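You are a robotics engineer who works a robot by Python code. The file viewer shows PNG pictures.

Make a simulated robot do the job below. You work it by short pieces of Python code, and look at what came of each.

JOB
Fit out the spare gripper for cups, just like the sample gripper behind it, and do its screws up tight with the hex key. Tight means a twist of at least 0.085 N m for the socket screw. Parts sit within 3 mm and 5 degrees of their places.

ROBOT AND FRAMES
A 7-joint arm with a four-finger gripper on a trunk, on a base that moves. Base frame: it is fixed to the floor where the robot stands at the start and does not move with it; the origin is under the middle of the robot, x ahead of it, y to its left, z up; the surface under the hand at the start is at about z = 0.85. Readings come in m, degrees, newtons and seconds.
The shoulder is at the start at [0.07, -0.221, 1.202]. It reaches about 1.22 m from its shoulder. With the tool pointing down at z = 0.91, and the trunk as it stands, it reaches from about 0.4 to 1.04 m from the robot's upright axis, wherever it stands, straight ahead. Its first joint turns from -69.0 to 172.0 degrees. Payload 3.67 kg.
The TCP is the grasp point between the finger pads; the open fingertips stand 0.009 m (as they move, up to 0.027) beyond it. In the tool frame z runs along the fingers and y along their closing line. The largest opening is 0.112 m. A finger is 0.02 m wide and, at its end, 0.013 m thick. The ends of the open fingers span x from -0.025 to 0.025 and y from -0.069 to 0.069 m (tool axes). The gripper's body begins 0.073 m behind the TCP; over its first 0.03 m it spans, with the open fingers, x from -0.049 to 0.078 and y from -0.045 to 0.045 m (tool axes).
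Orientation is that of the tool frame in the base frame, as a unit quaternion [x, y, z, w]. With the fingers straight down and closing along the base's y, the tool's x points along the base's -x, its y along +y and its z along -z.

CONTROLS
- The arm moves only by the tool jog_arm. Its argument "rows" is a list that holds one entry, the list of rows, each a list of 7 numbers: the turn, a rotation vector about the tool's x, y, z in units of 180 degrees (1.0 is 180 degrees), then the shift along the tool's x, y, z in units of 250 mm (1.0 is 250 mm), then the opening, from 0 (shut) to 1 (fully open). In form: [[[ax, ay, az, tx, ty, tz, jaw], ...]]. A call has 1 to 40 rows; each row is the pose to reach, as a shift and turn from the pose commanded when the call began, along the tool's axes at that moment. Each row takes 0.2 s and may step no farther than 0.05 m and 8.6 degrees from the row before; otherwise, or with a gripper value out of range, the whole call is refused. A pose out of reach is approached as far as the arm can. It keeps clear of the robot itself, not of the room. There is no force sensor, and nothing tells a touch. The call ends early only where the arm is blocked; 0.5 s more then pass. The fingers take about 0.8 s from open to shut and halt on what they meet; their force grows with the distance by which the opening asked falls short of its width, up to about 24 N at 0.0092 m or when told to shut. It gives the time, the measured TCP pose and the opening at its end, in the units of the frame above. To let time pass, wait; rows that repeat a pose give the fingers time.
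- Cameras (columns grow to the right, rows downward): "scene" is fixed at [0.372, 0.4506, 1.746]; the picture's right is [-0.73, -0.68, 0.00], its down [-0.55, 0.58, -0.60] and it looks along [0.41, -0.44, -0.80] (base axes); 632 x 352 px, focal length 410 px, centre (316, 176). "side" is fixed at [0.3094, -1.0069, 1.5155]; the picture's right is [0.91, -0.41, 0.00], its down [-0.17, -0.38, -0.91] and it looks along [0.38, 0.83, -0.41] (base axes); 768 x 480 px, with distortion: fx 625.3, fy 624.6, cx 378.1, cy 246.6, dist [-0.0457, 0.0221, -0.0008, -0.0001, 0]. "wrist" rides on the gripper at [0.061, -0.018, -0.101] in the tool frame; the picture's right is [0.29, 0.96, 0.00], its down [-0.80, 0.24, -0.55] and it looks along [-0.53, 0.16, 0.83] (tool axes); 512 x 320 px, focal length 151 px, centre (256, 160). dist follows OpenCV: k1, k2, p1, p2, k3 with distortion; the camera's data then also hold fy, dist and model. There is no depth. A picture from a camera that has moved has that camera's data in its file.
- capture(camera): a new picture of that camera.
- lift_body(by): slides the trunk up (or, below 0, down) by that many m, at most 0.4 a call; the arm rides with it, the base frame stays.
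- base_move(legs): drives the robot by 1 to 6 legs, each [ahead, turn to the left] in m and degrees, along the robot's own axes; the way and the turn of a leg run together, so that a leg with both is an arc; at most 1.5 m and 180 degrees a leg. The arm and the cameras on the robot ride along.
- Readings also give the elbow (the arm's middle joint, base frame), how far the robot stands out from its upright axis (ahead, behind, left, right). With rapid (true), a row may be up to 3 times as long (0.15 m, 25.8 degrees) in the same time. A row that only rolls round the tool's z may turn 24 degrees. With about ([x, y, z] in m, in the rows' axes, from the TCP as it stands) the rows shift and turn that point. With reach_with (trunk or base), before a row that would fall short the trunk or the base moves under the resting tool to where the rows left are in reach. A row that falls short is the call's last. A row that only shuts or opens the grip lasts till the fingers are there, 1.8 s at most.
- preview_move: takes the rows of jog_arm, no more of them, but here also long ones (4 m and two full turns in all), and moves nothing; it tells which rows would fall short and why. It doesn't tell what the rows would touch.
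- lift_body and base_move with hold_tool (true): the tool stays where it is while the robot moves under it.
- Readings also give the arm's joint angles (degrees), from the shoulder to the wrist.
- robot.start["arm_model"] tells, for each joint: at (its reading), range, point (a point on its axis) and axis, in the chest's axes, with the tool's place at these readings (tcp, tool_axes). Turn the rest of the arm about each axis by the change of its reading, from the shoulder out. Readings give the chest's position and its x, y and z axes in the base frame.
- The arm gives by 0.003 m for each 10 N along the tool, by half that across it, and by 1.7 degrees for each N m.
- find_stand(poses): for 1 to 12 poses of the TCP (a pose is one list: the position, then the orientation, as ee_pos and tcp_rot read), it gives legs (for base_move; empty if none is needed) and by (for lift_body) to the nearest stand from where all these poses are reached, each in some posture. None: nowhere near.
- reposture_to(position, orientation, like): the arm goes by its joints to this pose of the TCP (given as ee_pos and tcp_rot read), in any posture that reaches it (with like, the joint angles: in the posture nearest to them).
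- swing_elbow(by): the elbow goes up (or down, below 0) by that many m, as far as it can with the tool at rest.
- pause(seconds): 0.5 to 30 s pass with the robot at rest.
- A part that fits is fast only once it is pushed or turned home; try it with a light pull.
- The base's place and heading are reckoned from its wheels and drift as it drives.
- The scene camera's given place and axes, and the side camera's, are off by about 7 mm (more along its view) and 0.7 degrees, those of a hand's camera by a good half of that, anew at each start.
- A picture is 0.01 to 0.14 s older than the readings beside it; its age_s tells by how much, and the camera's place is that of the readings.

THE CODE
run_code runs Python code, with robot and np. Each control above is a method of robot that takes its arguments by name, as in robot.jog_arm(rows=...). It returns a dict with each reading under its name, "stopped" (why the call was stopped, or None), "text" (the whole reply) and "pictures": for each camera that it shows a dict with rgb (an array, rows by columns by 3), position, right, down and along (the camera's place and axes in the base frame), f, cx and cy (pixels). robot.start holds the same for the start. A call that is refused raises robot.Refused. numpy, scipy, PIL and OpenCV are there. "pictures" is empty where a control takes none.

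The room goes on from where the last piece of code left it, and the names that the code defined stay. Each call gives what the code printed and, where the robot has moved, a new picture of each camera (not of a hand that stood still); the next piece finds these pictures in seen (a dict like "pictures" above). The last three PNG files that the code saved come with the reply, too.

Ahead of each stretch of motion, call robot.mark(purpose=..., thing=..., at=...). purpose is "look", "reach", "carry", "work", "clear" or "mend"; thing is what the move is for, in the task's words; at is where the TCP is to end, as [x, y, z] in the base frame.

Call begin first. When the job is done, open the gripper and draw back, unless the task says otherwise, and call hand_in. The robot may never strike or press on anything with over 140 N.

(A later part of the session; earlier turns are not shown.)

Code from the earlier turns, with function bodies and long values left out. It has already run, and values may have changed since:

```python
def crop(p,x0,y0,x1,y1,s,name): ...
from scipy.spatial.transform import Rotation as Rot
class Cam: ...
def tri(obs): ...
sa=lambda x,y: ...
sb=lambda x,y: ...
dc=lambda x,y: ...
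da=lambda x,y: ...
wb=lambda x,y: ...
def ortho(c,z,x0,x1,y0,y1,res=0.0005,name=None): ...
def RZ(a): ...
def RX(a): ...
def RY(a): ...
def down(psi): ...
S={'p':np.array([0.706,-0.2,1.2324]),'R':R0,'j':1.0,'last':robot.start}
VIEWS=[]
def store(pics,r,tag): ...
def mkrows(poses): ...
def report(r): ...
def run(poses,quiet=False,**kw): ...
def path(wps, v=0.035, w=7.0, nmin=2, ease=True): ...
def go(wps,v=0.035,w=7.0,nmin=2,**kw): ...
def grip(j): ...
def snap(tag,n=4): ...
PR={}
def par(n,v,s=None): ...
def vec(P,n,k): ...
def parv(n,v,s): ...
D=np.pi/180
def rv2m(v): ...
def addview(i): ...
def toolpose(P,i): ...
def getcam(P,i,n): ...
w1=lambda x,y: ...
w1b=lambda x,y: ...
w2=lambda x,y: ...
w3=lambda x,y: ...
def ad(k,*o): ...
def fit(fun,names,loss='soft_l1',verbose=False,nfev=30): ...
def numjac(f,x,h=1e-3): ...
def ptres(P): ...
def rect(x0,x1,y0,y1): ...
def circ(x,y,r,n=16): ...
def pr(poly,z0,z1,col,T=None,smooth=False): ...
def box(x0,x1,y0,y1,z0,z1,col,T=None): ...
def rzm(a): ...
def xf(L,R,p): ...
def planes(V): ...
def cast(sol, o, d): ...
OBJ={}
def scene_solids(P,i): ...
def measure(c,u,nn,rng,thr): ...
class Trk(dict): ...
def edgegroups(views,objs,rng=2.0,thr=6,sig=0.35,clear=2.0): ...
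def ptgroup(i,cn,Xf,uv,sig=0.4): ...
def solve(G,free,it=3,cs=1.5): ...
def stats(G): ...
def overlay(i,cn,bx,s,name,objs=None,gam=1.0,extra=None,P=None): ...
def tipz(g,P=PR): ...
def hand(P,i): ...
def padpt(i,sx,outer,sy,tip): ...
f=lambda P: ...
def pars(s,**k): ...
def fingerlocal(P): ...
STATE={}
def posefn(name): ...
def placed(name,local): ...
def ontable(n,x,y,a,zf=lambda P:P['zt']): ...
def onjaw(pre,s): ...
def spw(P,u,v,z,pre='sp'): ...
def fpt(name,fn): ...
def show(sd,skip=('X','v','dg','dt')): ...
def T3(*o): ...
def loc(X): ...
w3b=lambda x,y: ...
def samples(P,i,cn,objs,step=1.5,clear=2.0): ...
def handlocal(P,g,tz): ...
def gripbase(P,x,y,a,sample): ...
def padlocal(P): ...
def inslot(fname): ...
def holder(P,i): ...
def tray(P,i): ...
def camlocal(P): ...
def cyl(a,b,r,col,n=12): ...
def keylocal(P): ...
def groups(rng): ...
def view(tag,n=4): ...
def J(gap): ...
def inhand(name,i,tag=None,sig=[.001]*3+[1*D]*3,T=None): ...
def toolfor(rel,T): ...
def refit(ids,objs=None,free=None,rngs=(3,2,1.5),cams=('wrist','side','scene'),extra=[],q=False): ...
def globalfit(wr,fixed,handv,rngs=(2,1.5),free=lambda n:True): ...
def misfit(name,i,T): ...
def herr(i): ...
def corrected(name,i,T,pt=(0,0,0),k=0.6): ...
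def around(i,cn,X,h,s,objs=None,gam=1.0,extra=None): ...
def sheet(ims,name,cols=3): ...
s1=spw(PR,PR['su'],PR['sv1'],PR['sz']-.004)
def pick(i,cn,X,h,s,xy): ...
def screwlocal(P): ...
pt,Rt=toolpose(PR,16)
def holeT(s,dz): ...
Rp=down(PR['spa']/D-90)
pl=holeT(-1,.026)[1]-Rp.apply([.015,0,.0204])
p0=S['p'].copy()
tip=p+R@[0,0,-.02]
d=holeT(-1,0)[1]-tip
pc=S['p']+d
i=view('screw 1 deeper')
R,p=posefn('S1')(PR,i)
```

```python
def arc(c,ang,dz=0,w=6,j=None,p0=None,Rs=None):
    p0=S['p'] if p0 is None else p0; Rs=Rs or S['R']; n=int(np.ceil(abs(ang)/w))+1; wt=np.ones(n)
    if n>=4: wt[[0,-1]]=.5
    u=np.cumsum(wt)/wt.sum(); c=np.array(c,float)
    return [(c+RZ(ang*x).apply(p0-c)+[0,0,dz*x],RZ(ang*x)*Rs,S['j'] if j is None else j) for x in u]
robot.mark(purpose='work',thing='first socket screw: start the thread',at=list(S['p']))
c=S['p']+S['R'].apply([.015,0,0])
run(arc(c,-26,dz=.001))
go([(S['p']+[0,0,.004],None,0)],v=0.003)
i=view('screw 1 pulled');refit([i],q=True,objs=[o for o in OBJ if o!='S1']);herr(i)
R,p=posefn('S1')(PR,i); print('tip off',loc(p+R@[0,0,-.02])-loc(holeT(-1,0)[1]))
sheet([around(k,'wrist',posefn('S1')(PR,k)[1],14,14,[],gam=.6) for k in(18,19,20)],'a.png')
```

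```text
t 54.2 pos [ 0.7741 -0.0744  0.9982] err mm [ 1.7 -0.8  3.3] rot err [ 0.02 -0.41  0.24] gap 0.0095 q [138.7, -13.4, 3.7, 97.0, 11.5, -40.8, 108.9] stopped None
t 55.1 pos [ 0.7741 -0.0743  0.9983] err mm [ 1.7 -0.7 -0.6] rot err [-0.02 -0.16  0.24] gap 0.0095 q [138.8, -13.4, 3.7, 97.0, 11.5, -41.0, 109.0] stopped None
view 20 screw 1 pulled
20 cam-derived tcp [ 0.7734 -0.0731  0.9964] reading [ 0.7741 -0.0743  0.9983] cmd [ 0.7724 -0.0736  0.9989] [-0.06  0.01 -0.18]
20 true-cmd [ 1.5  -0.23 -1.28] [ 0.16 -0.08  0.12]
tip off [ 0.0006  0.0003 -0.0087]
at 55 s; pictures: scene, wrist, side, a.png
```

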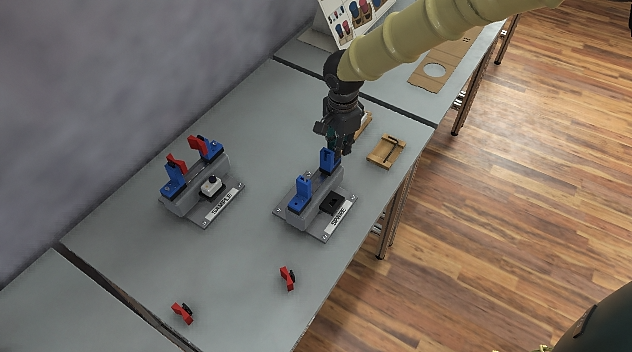

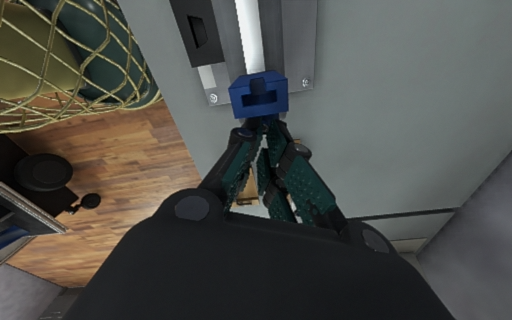

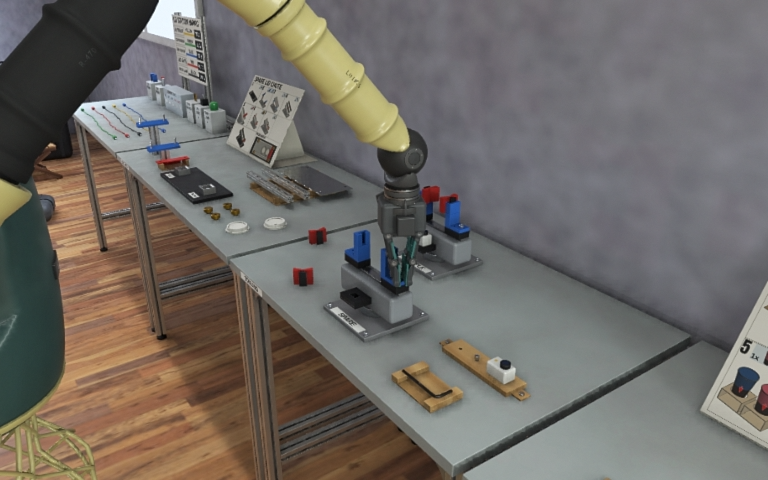

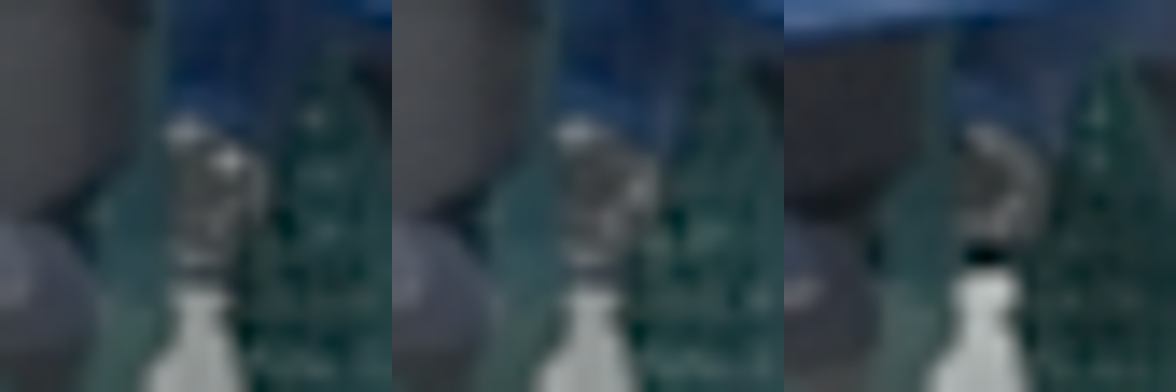

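```python
robot.mark(purpose='clear',thing='first socket screw',at=list(S['p']+[0,-.01,.04]))
p0=S['p'].copy()
run([(p0+[0,0,-.0008],S['R'],0.135)]*2,quiet=True)
par('S1h',.011,.003);par('S1u',0,.0005);par('S1v',0,.0005)
STATE['S1'].append((len(VIEWS),lambda P,i:(np.eye(3),spw(P,P['S1u'],-P['hv']+P['S1v'],P['jz']+.008+P['S1h']))))
s2=spw(PR,PR['su'],PR['sv2'],PR['sz']); Rg=down(10); pg=s2-Rg.apply([.015,0,0])+[0,0,.0274-.0072]
robot.mark(purpose='reach',thing='second socket screw',at=list(pg))
go([(p0+[0,-.001,.014],None,0.14),(p0+[.012,-.035,.022],down(-92),0.18),([0.85,-0.19,0.97],down(-15),0.2),(pg+[0,0,.02],Rg,0.2)],v=0.03,w=8)
i=view('above screw 2')
refit([i],q=True,objs=[o for o in OBJ if o not in('S1','S2')]);herr(i)
x1=posefn('S1')(PR,i)[1]
sheet([around(i,'wrist',s2,12,16,['S2']),around(i,'wrist',s1,12,16,[],extra=[spw(PR,PR['su'],PR['sv1'],PR['hh'])]),around(i,'side',x1,12,16,['S1']),around(i,'wrist',s2,12,16,[],extra=[s2]),around(i,'side',s1,12,16,[]),around(i,'side',x1,12,16,[])],'a.png')
overlay(i,'wrist',(60,0,460,200),3,'b.png')
```

```text
t 60.1 pos [ 0.8703 -0.219   0.909 ] err mm [-0.4 -0.3 -1. ] rot err [ 0.12 -0.1  -0.02] gap 0.0217 q [121.6, 14.5, 18.7, 82.0, -33.0, -46.5, 12.0] stopped None
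view 21 above screw 2
21 cam-derived tcp [ 0.8708 -0.2198  0.9089] reading [ 0.8703 -0.219   0.909 ] cmd [ 0.8707 -0.2187  0.91  ] [ 0.02  0.03 -0.09]
21 true-cmd [-0.61 -0.97 -0.24] [-0.11 -0.41 -0.01]
at 60 s; pictures: scene, wrist, side, a.png, b.png
```

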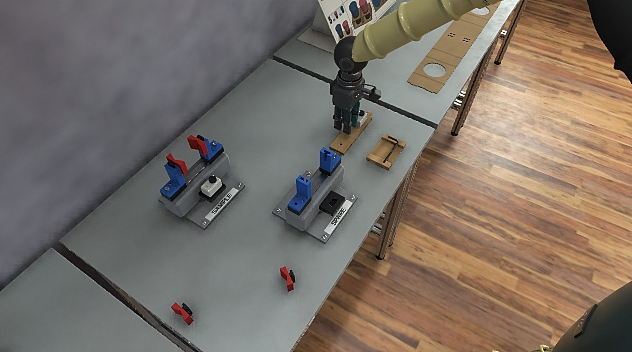

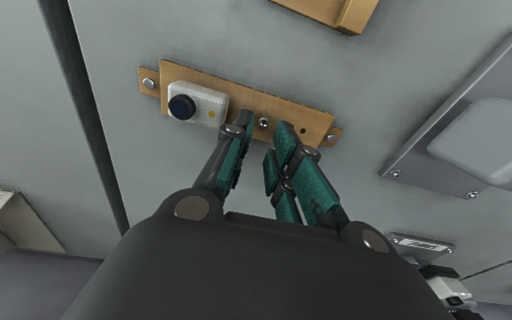

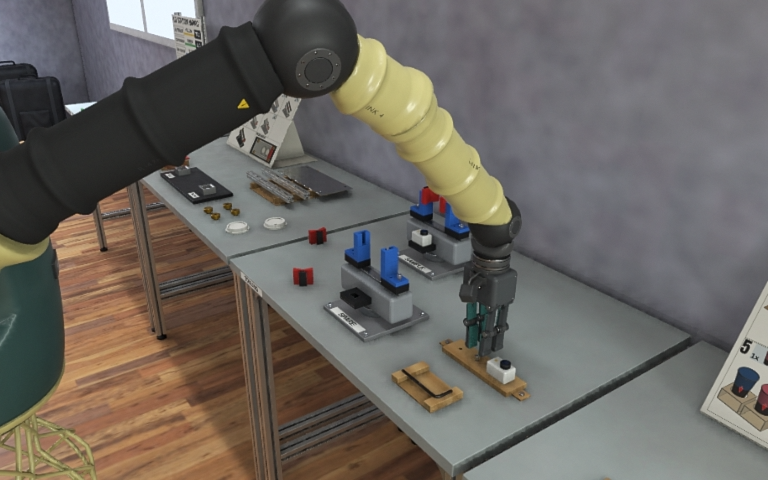

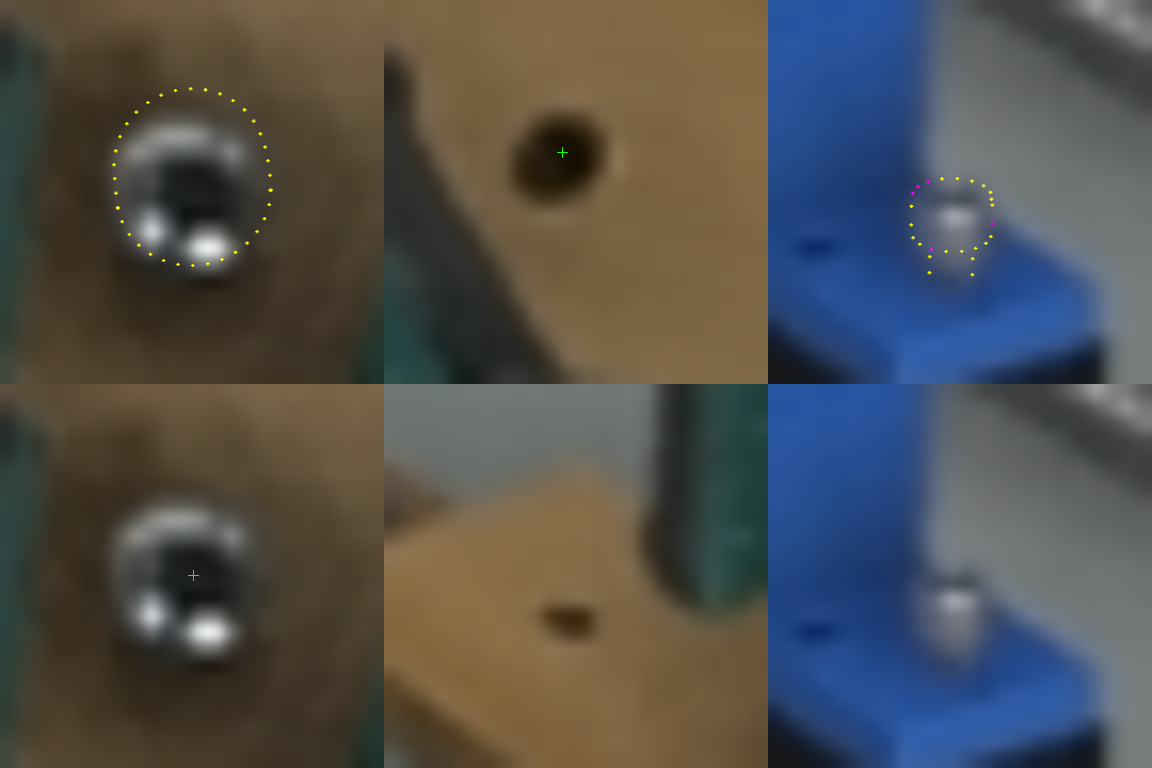

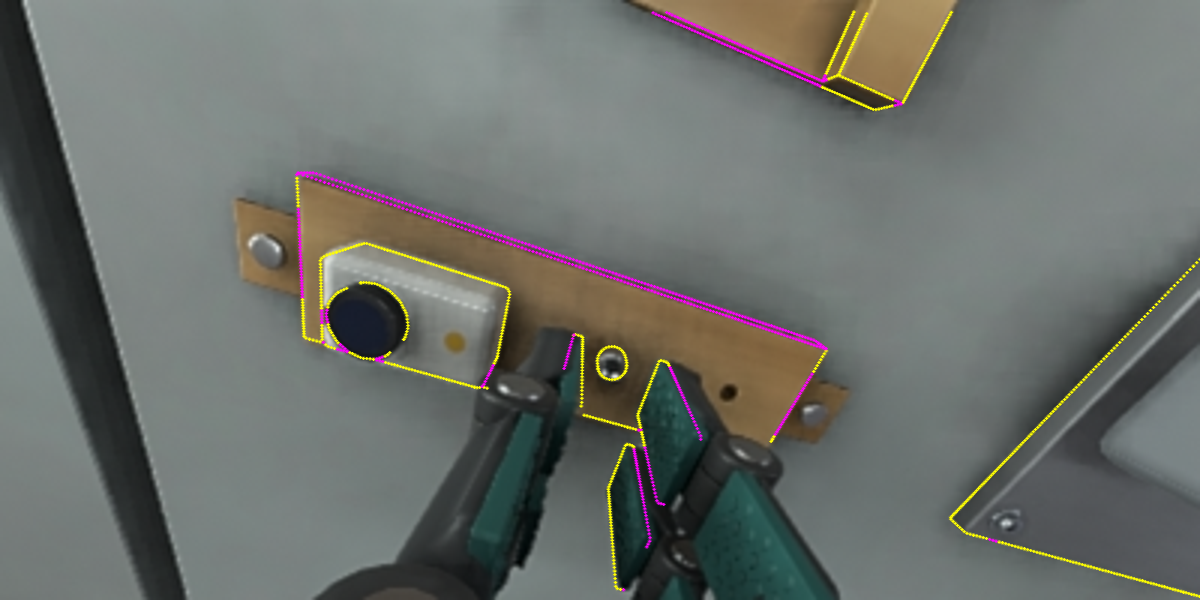

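```python
X=getcam(PR,21,'wrist').onz(pick(21,'wrist',s2,12,16,(187,195))[2],s2[2]); print(X-s2)
pt,Rt=toolpose(PR,21); off=pt-VIEWS[21]['pc']
pg=X-Rg.apply([.015,0,0])+[0,0,.0274-.0072]-off*[1,1,0]
go([(pg,Rg,0.16)],v=0.008,quiet=True)
run([(S['p'],S['R'],0.0)]*3)
NS=[o for o in OBJ if o not in('S1','S2')]
i=view('screw 2 gripped',2);refit([i],q=True,objs=NS,cams=('wrist',));herr(i)
pt,Rt=toolpose(PR,i);rel=Rt.T@(X-pt);print('screw top in tool',rel); rel[1]=0
hS=inhand('S2',i,T=(np.eye(3),pt+Rt@rel),sig=[.0005,.0002,.0003,.5*D,2*D,.01*D])
Rp=down(PR['spa']/D+90+8); pl=holeT(1,.026)[1]-Rp.apply(rel); print(pl)
robot.mark(purpose='carry',thing='second socket screw',at=list(pl-[0,0,.015]))
p0=S['p'].copy()
go([(p0+[0,0,.018],None,0)],v=0.007,quiet=True)
r=go([(p0+[-.008,.025,.085],down(20),0),([0.835,-0.06,1.06],down(52),0),([0.775,0.085,1.075],down(92),0),(pl+[0,.003,.025],down(105),0),(pl,Rp,0)],v=0.028,w=6)
i=view('screw 2 over hole');refit([i],q=True,objs=NS);herr(i)
R,p=posefn('S2')(PR,i); print('tip off',loc(p+R@[0,0,-.02])-loc(holeT(1,0)[1]))
overlay(i,'wrist',(220,70,320,170),8,'a.png',gam=.7);sheet([around(i,'scene',p-[0,0,.01],18,16),around(i,'side',p-[0,0,.01],18,16)],'b.png',2)
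```

```text
[ 0.0004 -0.0003  0.    ]
t 62.6 pos [ 0.8722 -0.218   0.8906] err mm [ 0.5 -0.   0.6] rot err [ 0.11  0.01 -0.02] gap 0.0102 q [120.0, 14.1, 18.5, 81.3, -32.9, -45.5, 11.9] stopped None
view 22 screw 2 gripped
22 cam-derived tcp [ 0.8715 -0.2195  0.8903] reading [ 0.8722 -0.218   0.8906] cmd [ 0.8717 -0.218   0.89  ] [ 0.14  0.12 -0.08]
22 true-cmd [-0.48 -0.41  0.65] [-0.18 -0.1  -0.04]
screw top in tool [ 0.0152 -0.0005  0.0208]
[0.7447 0.1161 1.0128]
t 68.8 pos [0.7449 0.1165 1.0135] err mm [0.2 0.4 0.7] rot err [ 0.35 -0.11 -0.1 ] gap 0.0102 q [124.1, 4.4, 47.3, 90.9, -49.1, -57.0, -47.4] stopped None
view 23 screw 2 over hole
23 cam-derived tcp [0.7441 0.1144 1.0128] reading [0.7449 0.1165 1.0135] cmd [0.7447 0.1161 1.0128] [-0.03 -0.09  0.07]
23 true-cmd [ 1.3  -0.14  2.2 ] [ 0.25  0.11 -0.1 ]
tip off [ 0.0011 -0.0002  0.0081]
at 69 s; pictures: scene, wrist, side, a.png, b.png
```

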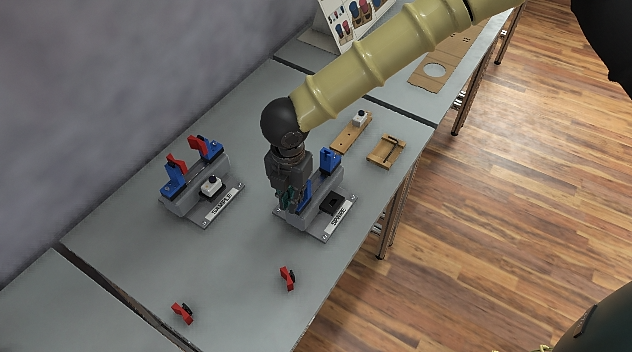

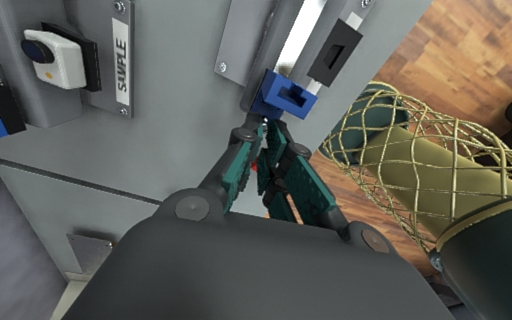

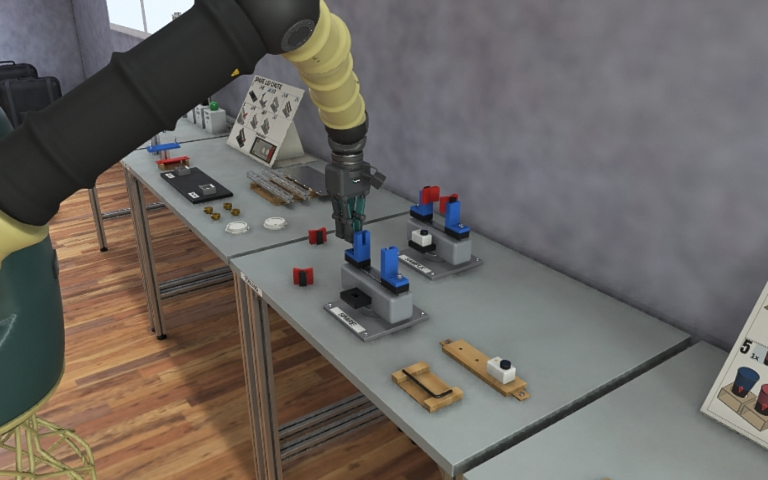

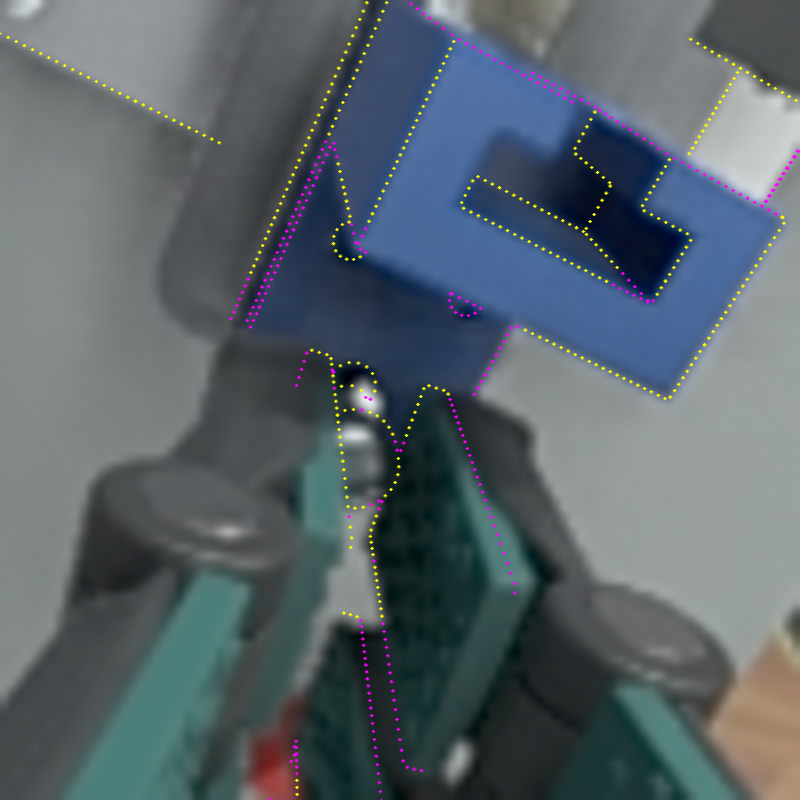

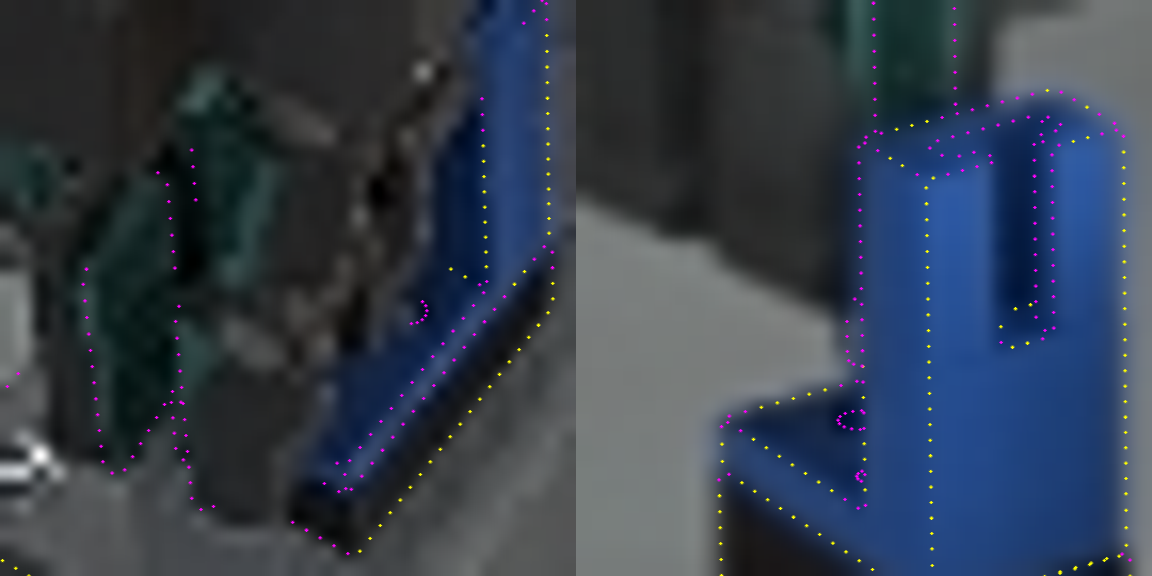

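```python
def scr(k,n,objs,g=.6):
    R,p=posefn(n)(PR,k); return around(k,'wrist',p+R@[0,0,-.008],11,20,objs,gam=g,extra=[p,p+R@[0,0,-.02]])
sheet([scr(17,'S1',[]),scr(22,'S2',[]),scr(23,'S2',[]),scr(17,'S1',['S1','B']),scr(22,'S2',['S2']),scr(23,'S2',['S2','A'])],'a.png')
R,p=posefn('S2')(PR,23)
sheet([around(23,'scene',p-[0,0,.01],14,22,[],gam=.6,extra=[p,p+R@[0,0,-.02]]),around(23,'side',p-[0,0,.01],14,22,[],gam=.6,extra=[p,p+R@[0,0,-.02]])],'b.png',2)
```

```text
at 69 s; pictures: a.png, b.png
```

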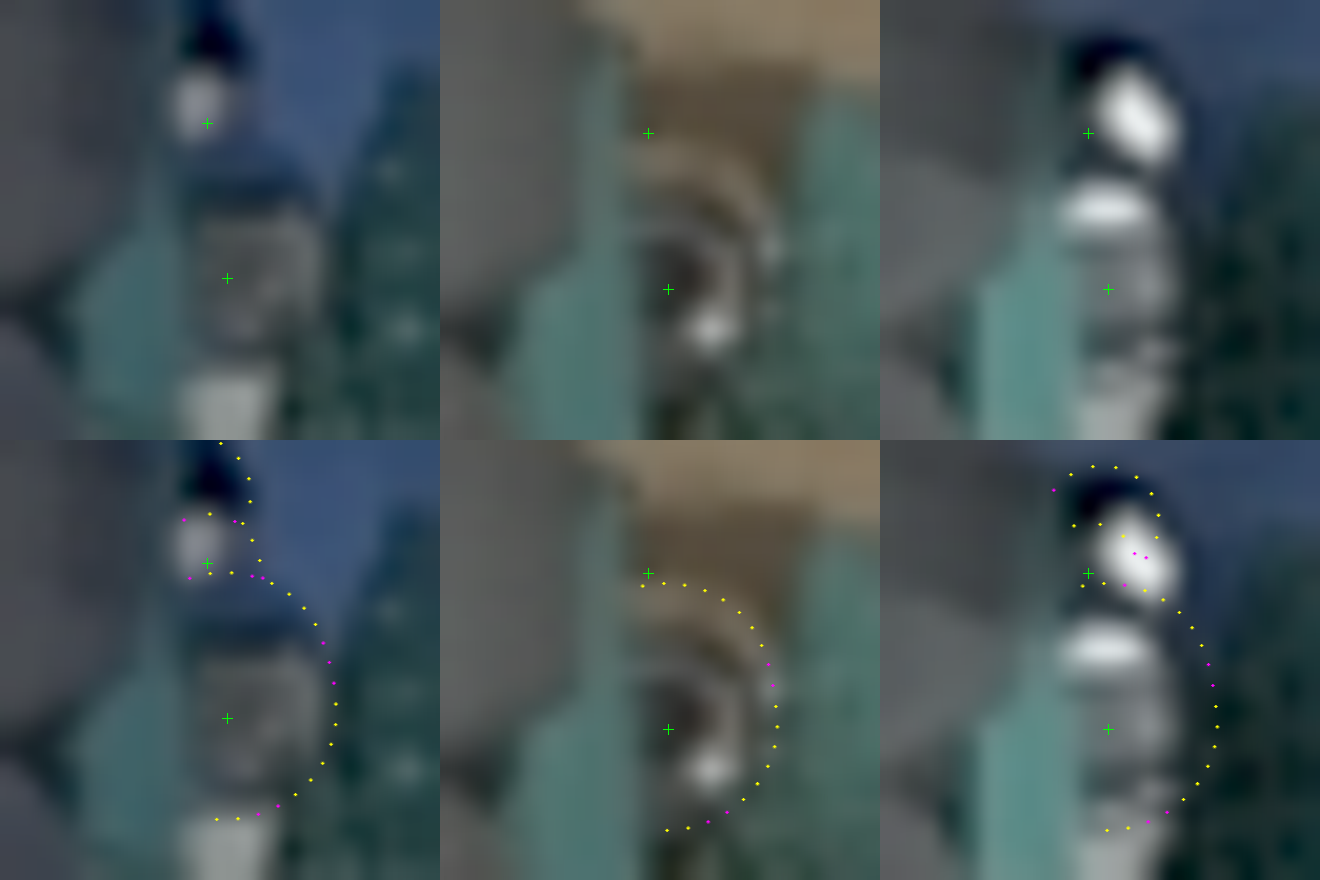

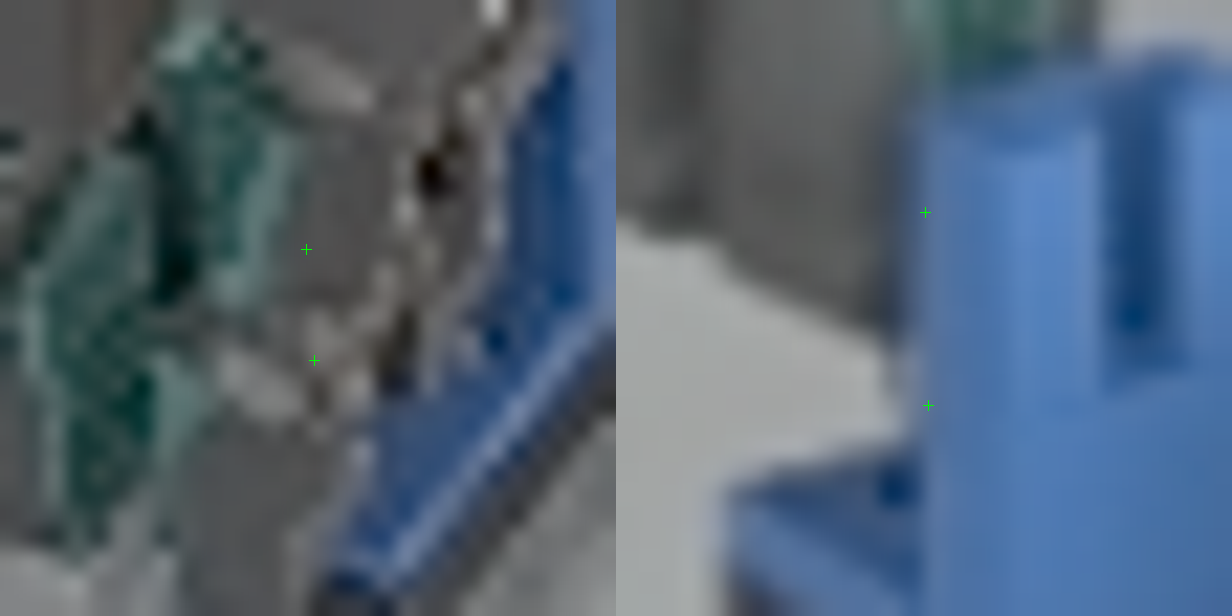

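```python
pt,Rt=toolpose(PR,23); a=7.5*D; ax=np.array([0,np.sin(a),np.cos(a)]); top=np.array([rel[0],0,rel[2]+.0027])-ax*.0027
Rs=np.c_[[1,0,0],np.cross(-ax,[1,0,0]),-ax]
hS=inhand('S2',23,tag='ihS2b_',T=(Rt@Rs,pt+Rt@top),sig=[.0005,.0002,.0003,2*D,2*D,.01*D])
def upright(i,name,tiploc,target,axloc=(0,0,1)):
    R,p=posefn(name)(PR,i);V=VIEWS[i]; z=R@np.array(axloc,float); rv=np.cross(z,[0,0,1]); dR=Rot.from_rotvec(rv/np.linalg.norm(rv)*np.arcsin(np.linalg.norm(rv)))
    return np.array(target)+dR.apply(V['pc']-(p+R@np.array(tiploc))),dR*V['Rc']
pc,Rc=upright(23,'S2',[0,0,-.02],holeT(1,0)[1])
go([(pc+[0,0,.003],Rc,0)],v=0.004,w=3)
i=view('screw 2 upright');refit([i],q=True,objs=NS);herr(i)
R,p=posefn('S2')(PR,i); print('tip off',loc(p+R@[0,0,-.02])-loc(holeT(1,0)[1]),R[:,2])
sheet([scr(i,'S2',[]),scr(i,'S2',['S2','A']),around(i,'side',p-[0,0,.01],11,20,[],gam=.6,extra=[p,p+R@[0,0,-.02]])],'a.png')
```

```text
t 69.9 pos [0.7413 0.1158 1.0084] err mm [0.5 0.4 1.1] rot err [-0.21  0.24  0.01] gap 0.0102 q [127.1, 3.8, 44.7, 96.0, -54.3, -48.3, -41.9] stopped None
view 24 screw 2 upright
24 cam-derived tcp [0.7413 0.1151 1.0066] reading [0.7413 0.1158 1.0084] cmd [0.7408 0.1154 1.0073] [ 0.05 -0.   -0.  ]
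24 true-cmd [ 1.32 -0.8   1.57] [-0.07  0.69 -0.02]
tip off [-0.0002 -0.0008  0.0022] [0.0101 0.0057 0.9999]
at 70 s; pictures: scene, wrist, side, a.png
```

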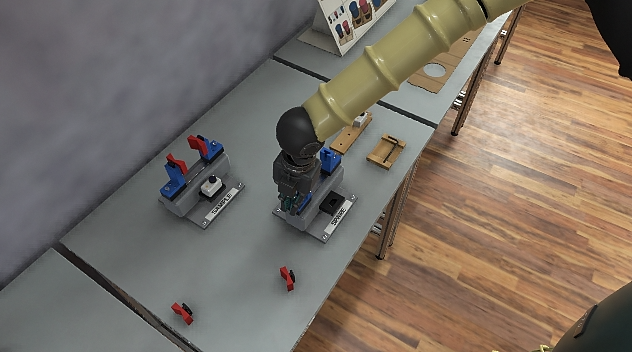

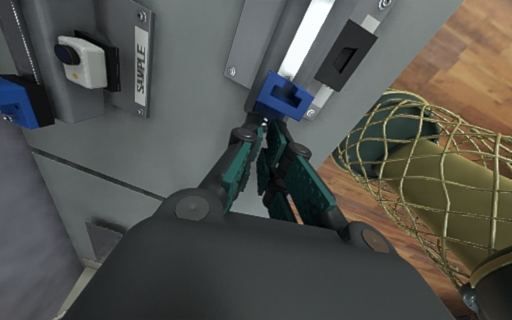

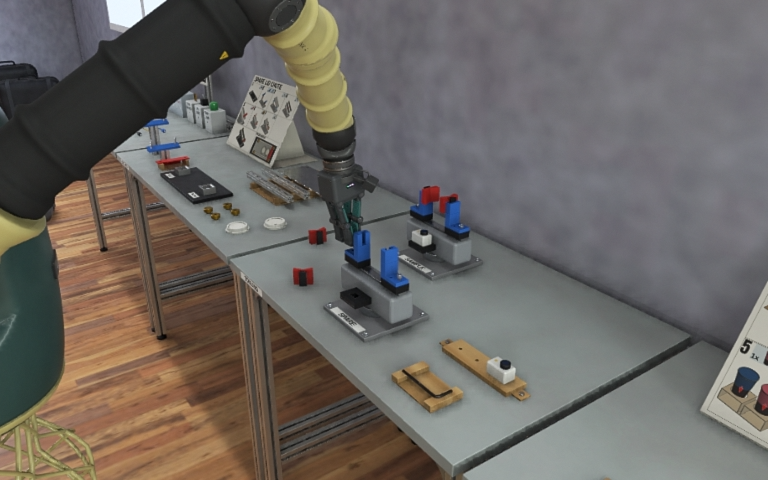

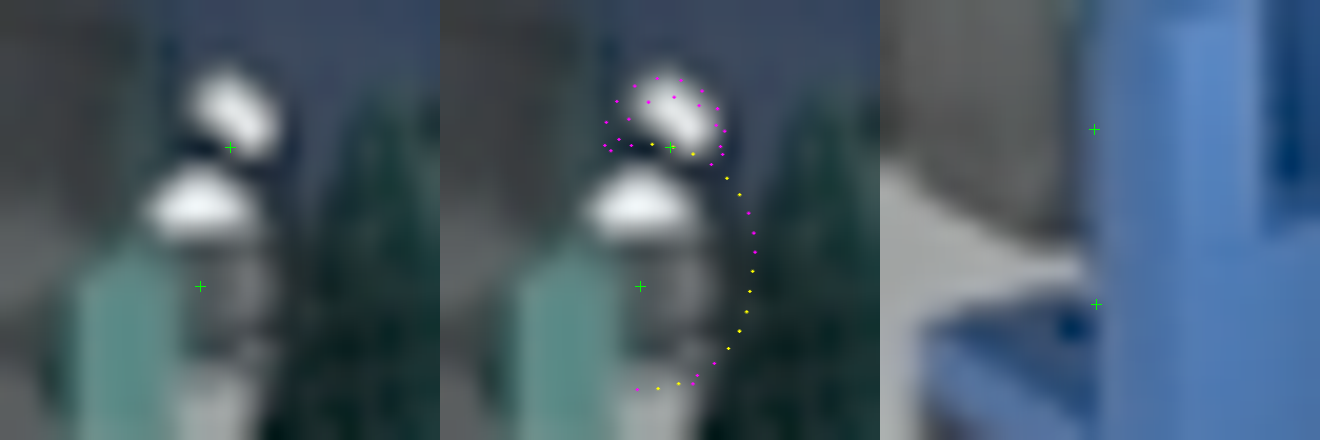

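```python
R,p=posefn('S2')(PR,24); d=holeT(1,0)[1]-(p+R@[0,0,-.02])+rzm(PR['spa'])@[0,.0003,0]; pc=S['p']+d
go([(pc+[0,0,.0012],None,0),(pc+[0,0,-.0105],None,0)],v=0.0025)
i=view('screw 2 in hole');refit([i],q=True,objs=NS);herr(i)
R,p=posefn('S2')(PR,i); print('tip off',loc(p+R@[0,0,-.02])-loc(holeT(1,0)[1]))
sheet([scr(i,'S2',[]),scr(i,'S2',['S2','A']),around(i,'side',p-[0,0,.01],11,20,[],gam=.6,extra=[p,p+R@[0,0,-.02]])],'a.png')
```

```text
t 71.7 pos [0.7407 0.1162 1.006 ] err mm [-0.1 -0.3 11.4] rot err [-0.33 -0.52 -0.08] gap 0.0102 q [127.3, 3.1, 44.0, 96.1, -54.8, -47.6, -41.2] stopped None
view 25 screw 2 in hole
25 cam-derived tcp [0.7409 0.1174 1.0046] reading [0.7407 0.1162 1.006 ] cmd [0.7408 0.1165 0.9946] [-0.05  0.06 -0.02]
25 true-cmd [ 0.94 -0.48 11.09] [-0.27 -0.47 -0.07]
tip off [ 0.0005  0.0004 -0.0008]
at 72 s; pictures: scene, wrist, side, a.png
```

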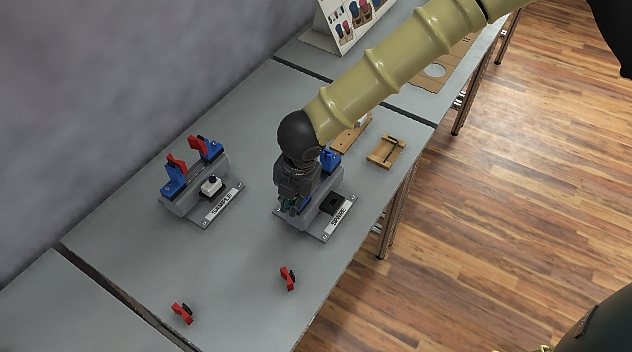

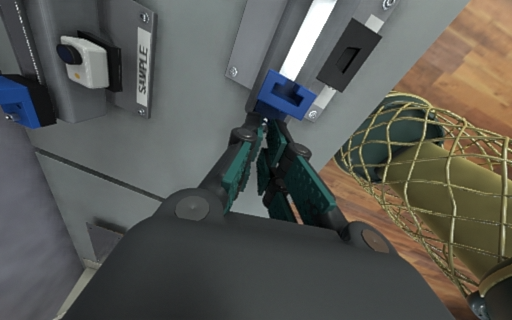

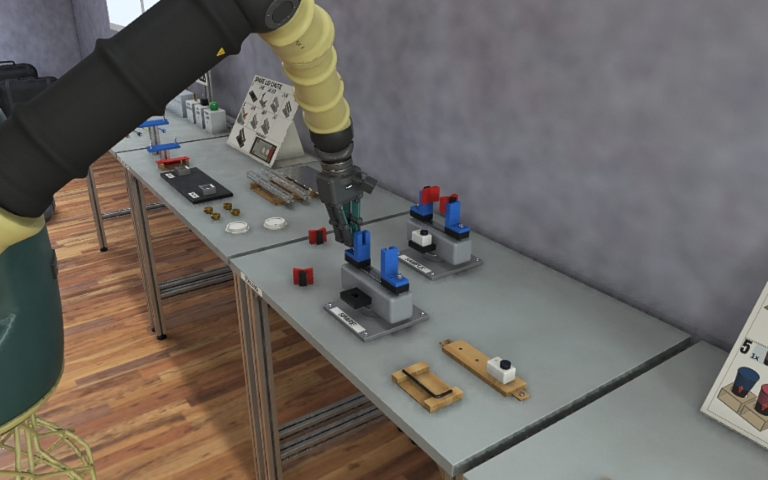

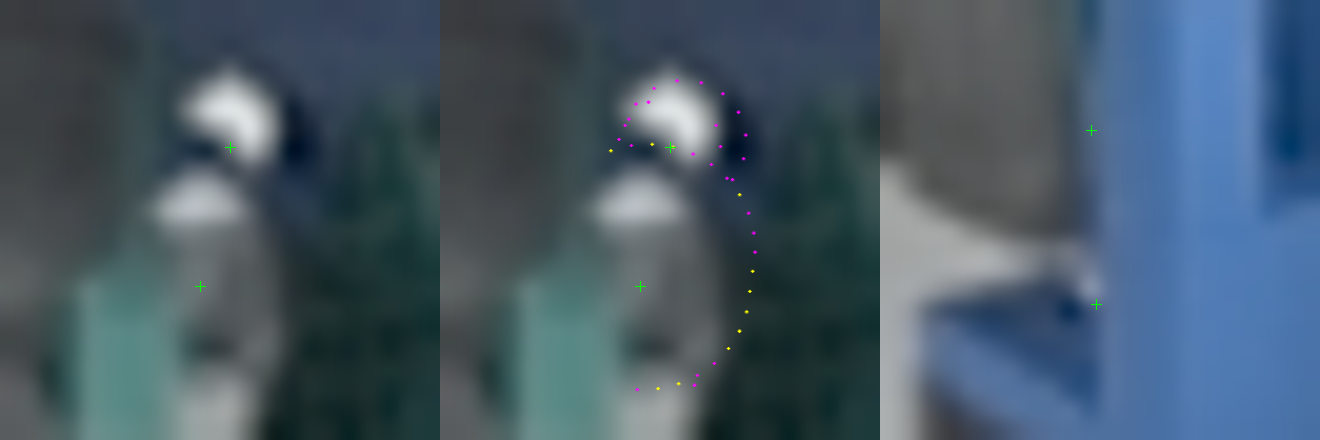

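```python
robot.mark(purpose='mend',thing='second socket screw on the rim of its hole',at=list(S['p']))
d=S['R'].apply([0.2,0.98,0]);d[2]=0;d=d/np.linalg.norm(d)*.0012
p0=S['p'].copy()
go([(p0+[0,0,.0105],None,0),(p0+d+[0,0,.0108],None,0),(p0+d+[0,0,.0065],None,0)],v=0.002)
i=view('screw 2 retry');refit([i],q=True,objs=NS);herr(i)
R,p=posefn('S2')(PR,i); print('tip off',loc(p+R@[0,0,-.02])-loc(holeT(1,0)[1]))
sheet([scr(i,'S2',[]),scr(i,'S2',['S2','A']),around(i,'side',p-[0,0,.01],11,20,[],gam=.6,extra=[p,p+R@[0,0,-.02]])],'a.png')
```

```text
t 74.2 pos [0.7408 0.1157 1.0015] err mm [ 1.1 -0.2  0.4] rot err [-0.11  0.17  0.02] gap 0.0102 q [127.0, 3.4, 44.1, 96.2, -54.3, -47.5, -41.7] stopped None
view 26 screw 2 retry
26 cam-derived tcp [0.7401 0.1148 1.0004] reading [0.7408 0.1157 1.0015] cmd [0.7397 0.1159 1.0011] [-0.04 -0.01 -0.05]
26 true-cmd [ 1.26 -0.85  1.57] [-0.08  0.26 -0.05]
tip off [-0.0009 -0.0002 -0.0039]
at 74 s; pictures: scene, wrist, side, a.png
```

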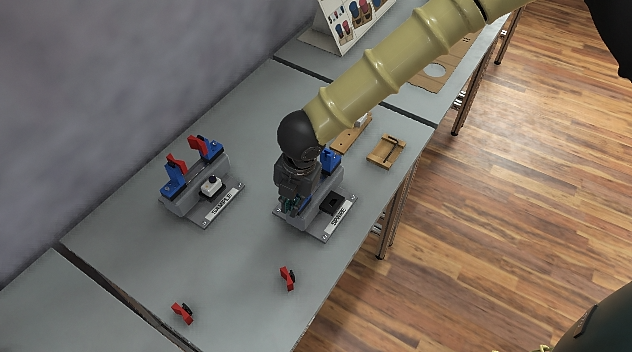

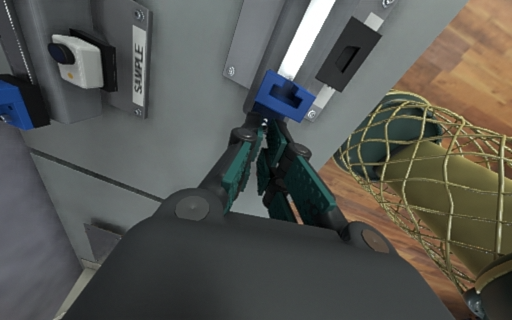

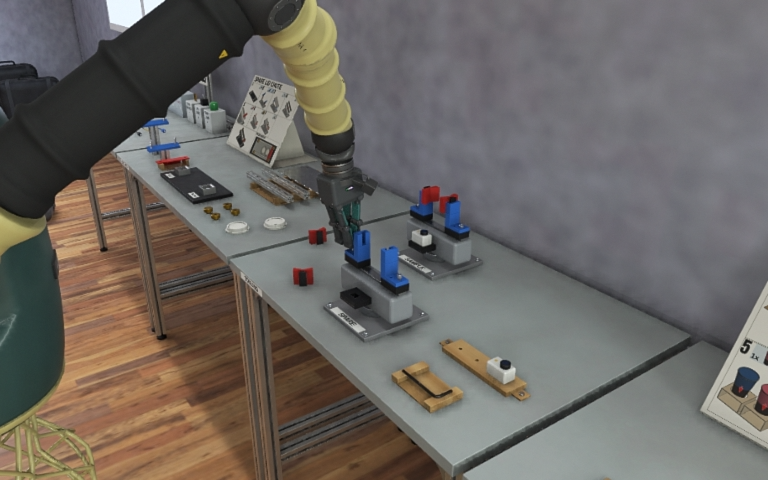

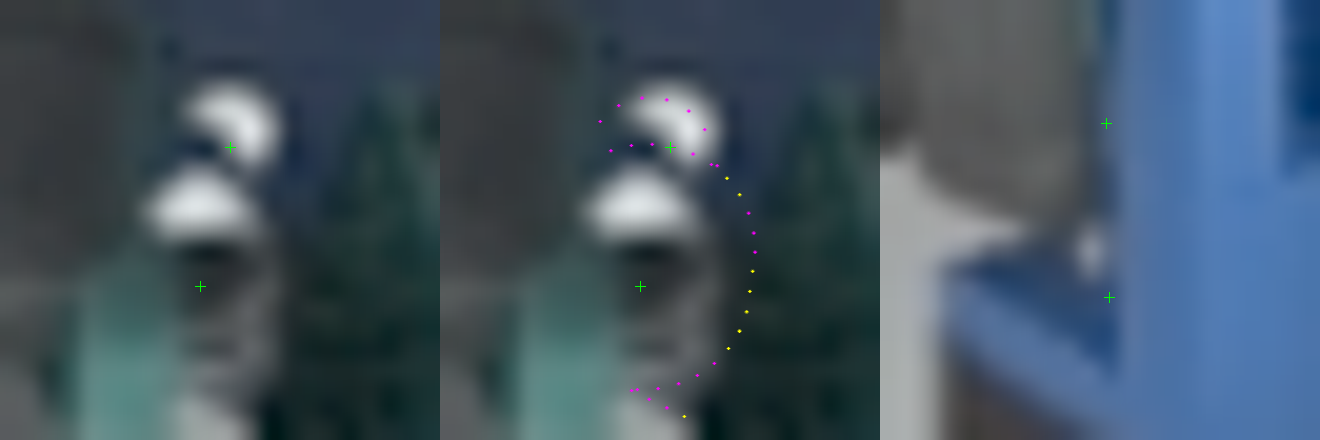

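```python
robot.mark(purpose='work',thing='second socket screw: start the thread',at=list(S['p']+[0,0,-.006]))
go([(S['p']+[0.0003,0,-.0075],None,0)],v=0.0025)
c=S['p']+S['R'].apply(hS.rel(PR)[1])
run(arc(c,-30))
go([(S['p']+[0,0,.0045],None,0)],v=0.003)
i=view('screw 2 pulled');refit([i],q=True,objs=NS);herr(i)
R,p=posefn('S2')(PR,i); print('tip off',loc(p+R@[0,0,-.02])-loc(holeT(1,0)[1]))
sheet([scr(i,'S2',[]),scr(i,'S2',['S2','A']),around(i,'side',p-[0,0,.01],11,20,[],gam=.6,extra=[p,p+R@[0,0,-.02]])],'a.png')
```

```text
t 75.5 pos [0.7405 0.1165 0.9955] err mm [0.5 0.6 1.9] rot err [-0.13  0.17  0.18] gap 0.0095 q [126.4, 3.5, 44.3, 96.1, -55.3, -47.5, -41.2] stopped None
t 77.1 pos [0.7486 0.1177 0.9966] err mm [ 0.7 -0.2  3. ] rot err [ 0.08 -0.17  0.06] gap 0.0095 q [129.5, -2.4, 38.9, 93.8, -48.0, -46.6, -15.4] stopped None
t 78.0 pos [0.7487 0.1177 0.9966] err mm [ 0.8 -0.2 -1.5] rot err [ 0.26 -0.03 -0.02] gap 0.0095 q [129.5, -2.3, 38.9, 93.9, -47.8, -46.6, -15.5] stopped None
view 27 screw 2 pulled
27 cam-derived tcp [0.7491 0.1181 0.9962] reading [0.7487 0.1177 0.9966] cmd [0.7479 0.1179 0.9981] [-0.22  0.02 -0.04]
27 true-cmd [ 1.39 -0.27 -1.33] [ 0.07 -0.06 -0.06]
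tip off [-0.0002  0.0004 -0.0099]
at 78 s; pictures: scene, wrist, side, a.png
```

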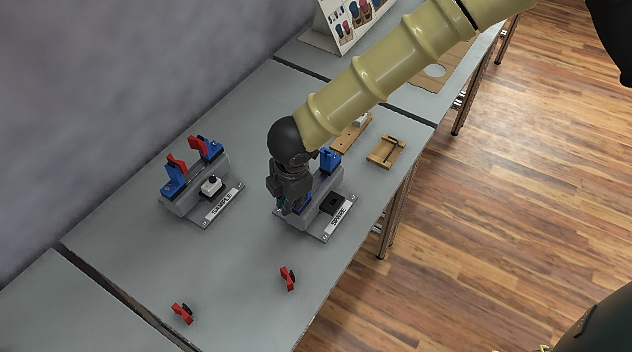

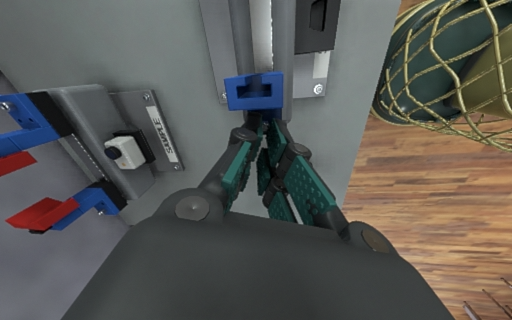

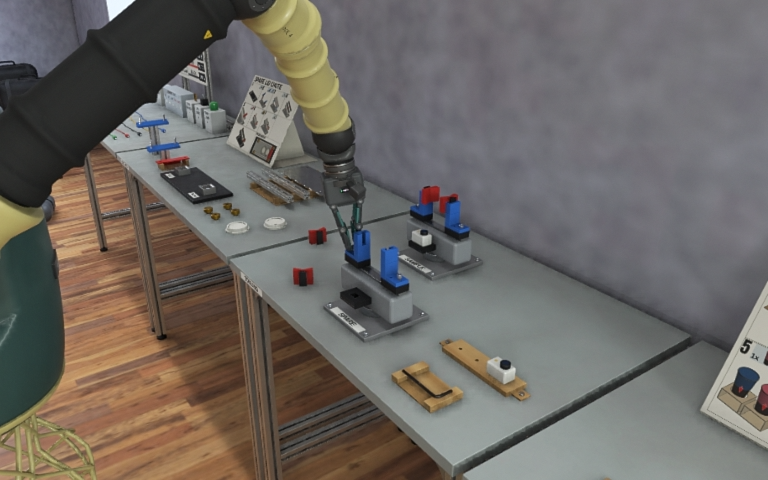

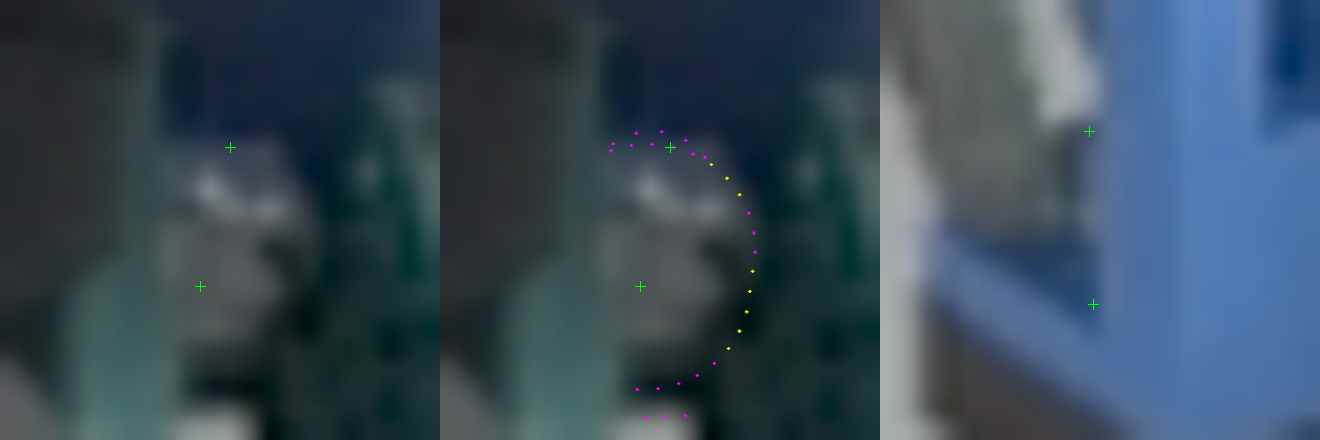

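```python
robot.mark(purpose='clear',thing='second socket screw',at=list(S['p']+[0,.01,.03]))
p0=S['p'].copy()
run([(p0+[0,0,-.0012],S['R'],0.14)]*2,quiet=True)
par('S2h',.011,.003);par('S2u',0,.0005);par('S2v',0,.0005)
STATE['S2'].append((len(VIEWS),lambda P,i:(np.eye(3),spw(P,P['S2u'],P['hv']+P['S2v'],P['jz']+.008+P['S2h']))))
def padgrasp(n,i):
    R,p=posefn(n)(PR,i); Rg=down(np.degrees(np.arctan2(R[1,0],R[0,0]))+180); return p+R@[-.007-.015,0,.012+.027],Rg
pg,Rg=padgrasp('P2',27); print(pg,tipz(.044),tipz(.065))
robot.mark(purpose='reach',thing='red pad (far one)',at=list(pg))
go([(p0+[0,.002,.014],None,0.15),(p0+[0,.05,.025],down(82),0.3),(pg+[-.005,-.06,.09],down(92),0.55),(pg+[0,0,.04],Rg,0.6)],v=0.035)
i=view('above P2')
refit([i],q=True,objs=NS,free=lambda n:n in('P2x','P2y','P2a'));herr(i);print(PR['P2x'],PR['P2y'],PR['P2a']/D)
overlay(i,'wrist',(170,50,370,220),5,'a.png')
x2=posefn('S2')(PR,i)[1];x1=posefn('S1')(PR,i)[1]
sheet([around(i,'scene',x2,12,16,['S2']),around(i,'scene',x2,12,16,[]),around(i,'side',x1,12,16,['S1'])],'b.png')
```

```text
[0.7753 0.4381 0.889 ] 0.026961722778400685 0.024179451486397774
t 82.4 pos [0.7759 0.4342 0.9325] err mm [ 0.6 -3.9  3.5] rot err [-0.   -0.   -0.34] gap 0.0676 q [90.3, -23.4, 84.3, 40.8, -85.3, -86.4, -30.1] stopped None
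view 28 above P2
28 cam-derived tcp [0.7764 0.4331 0.9311] reading [0.7759 0.4342 0.9325] cmd [0.7753 0.4381 0.929 ] [ 0.06 -0.08 -0.13]
28 true-cmd [ 0.89 -4.31  2.41] [ 0.07  0.   -0.4 ]
0.7771098737864006 0.4161450810358 -85.63211084605199
at 82 s; pictures: scene, wrist, side, a.png, b.png
```

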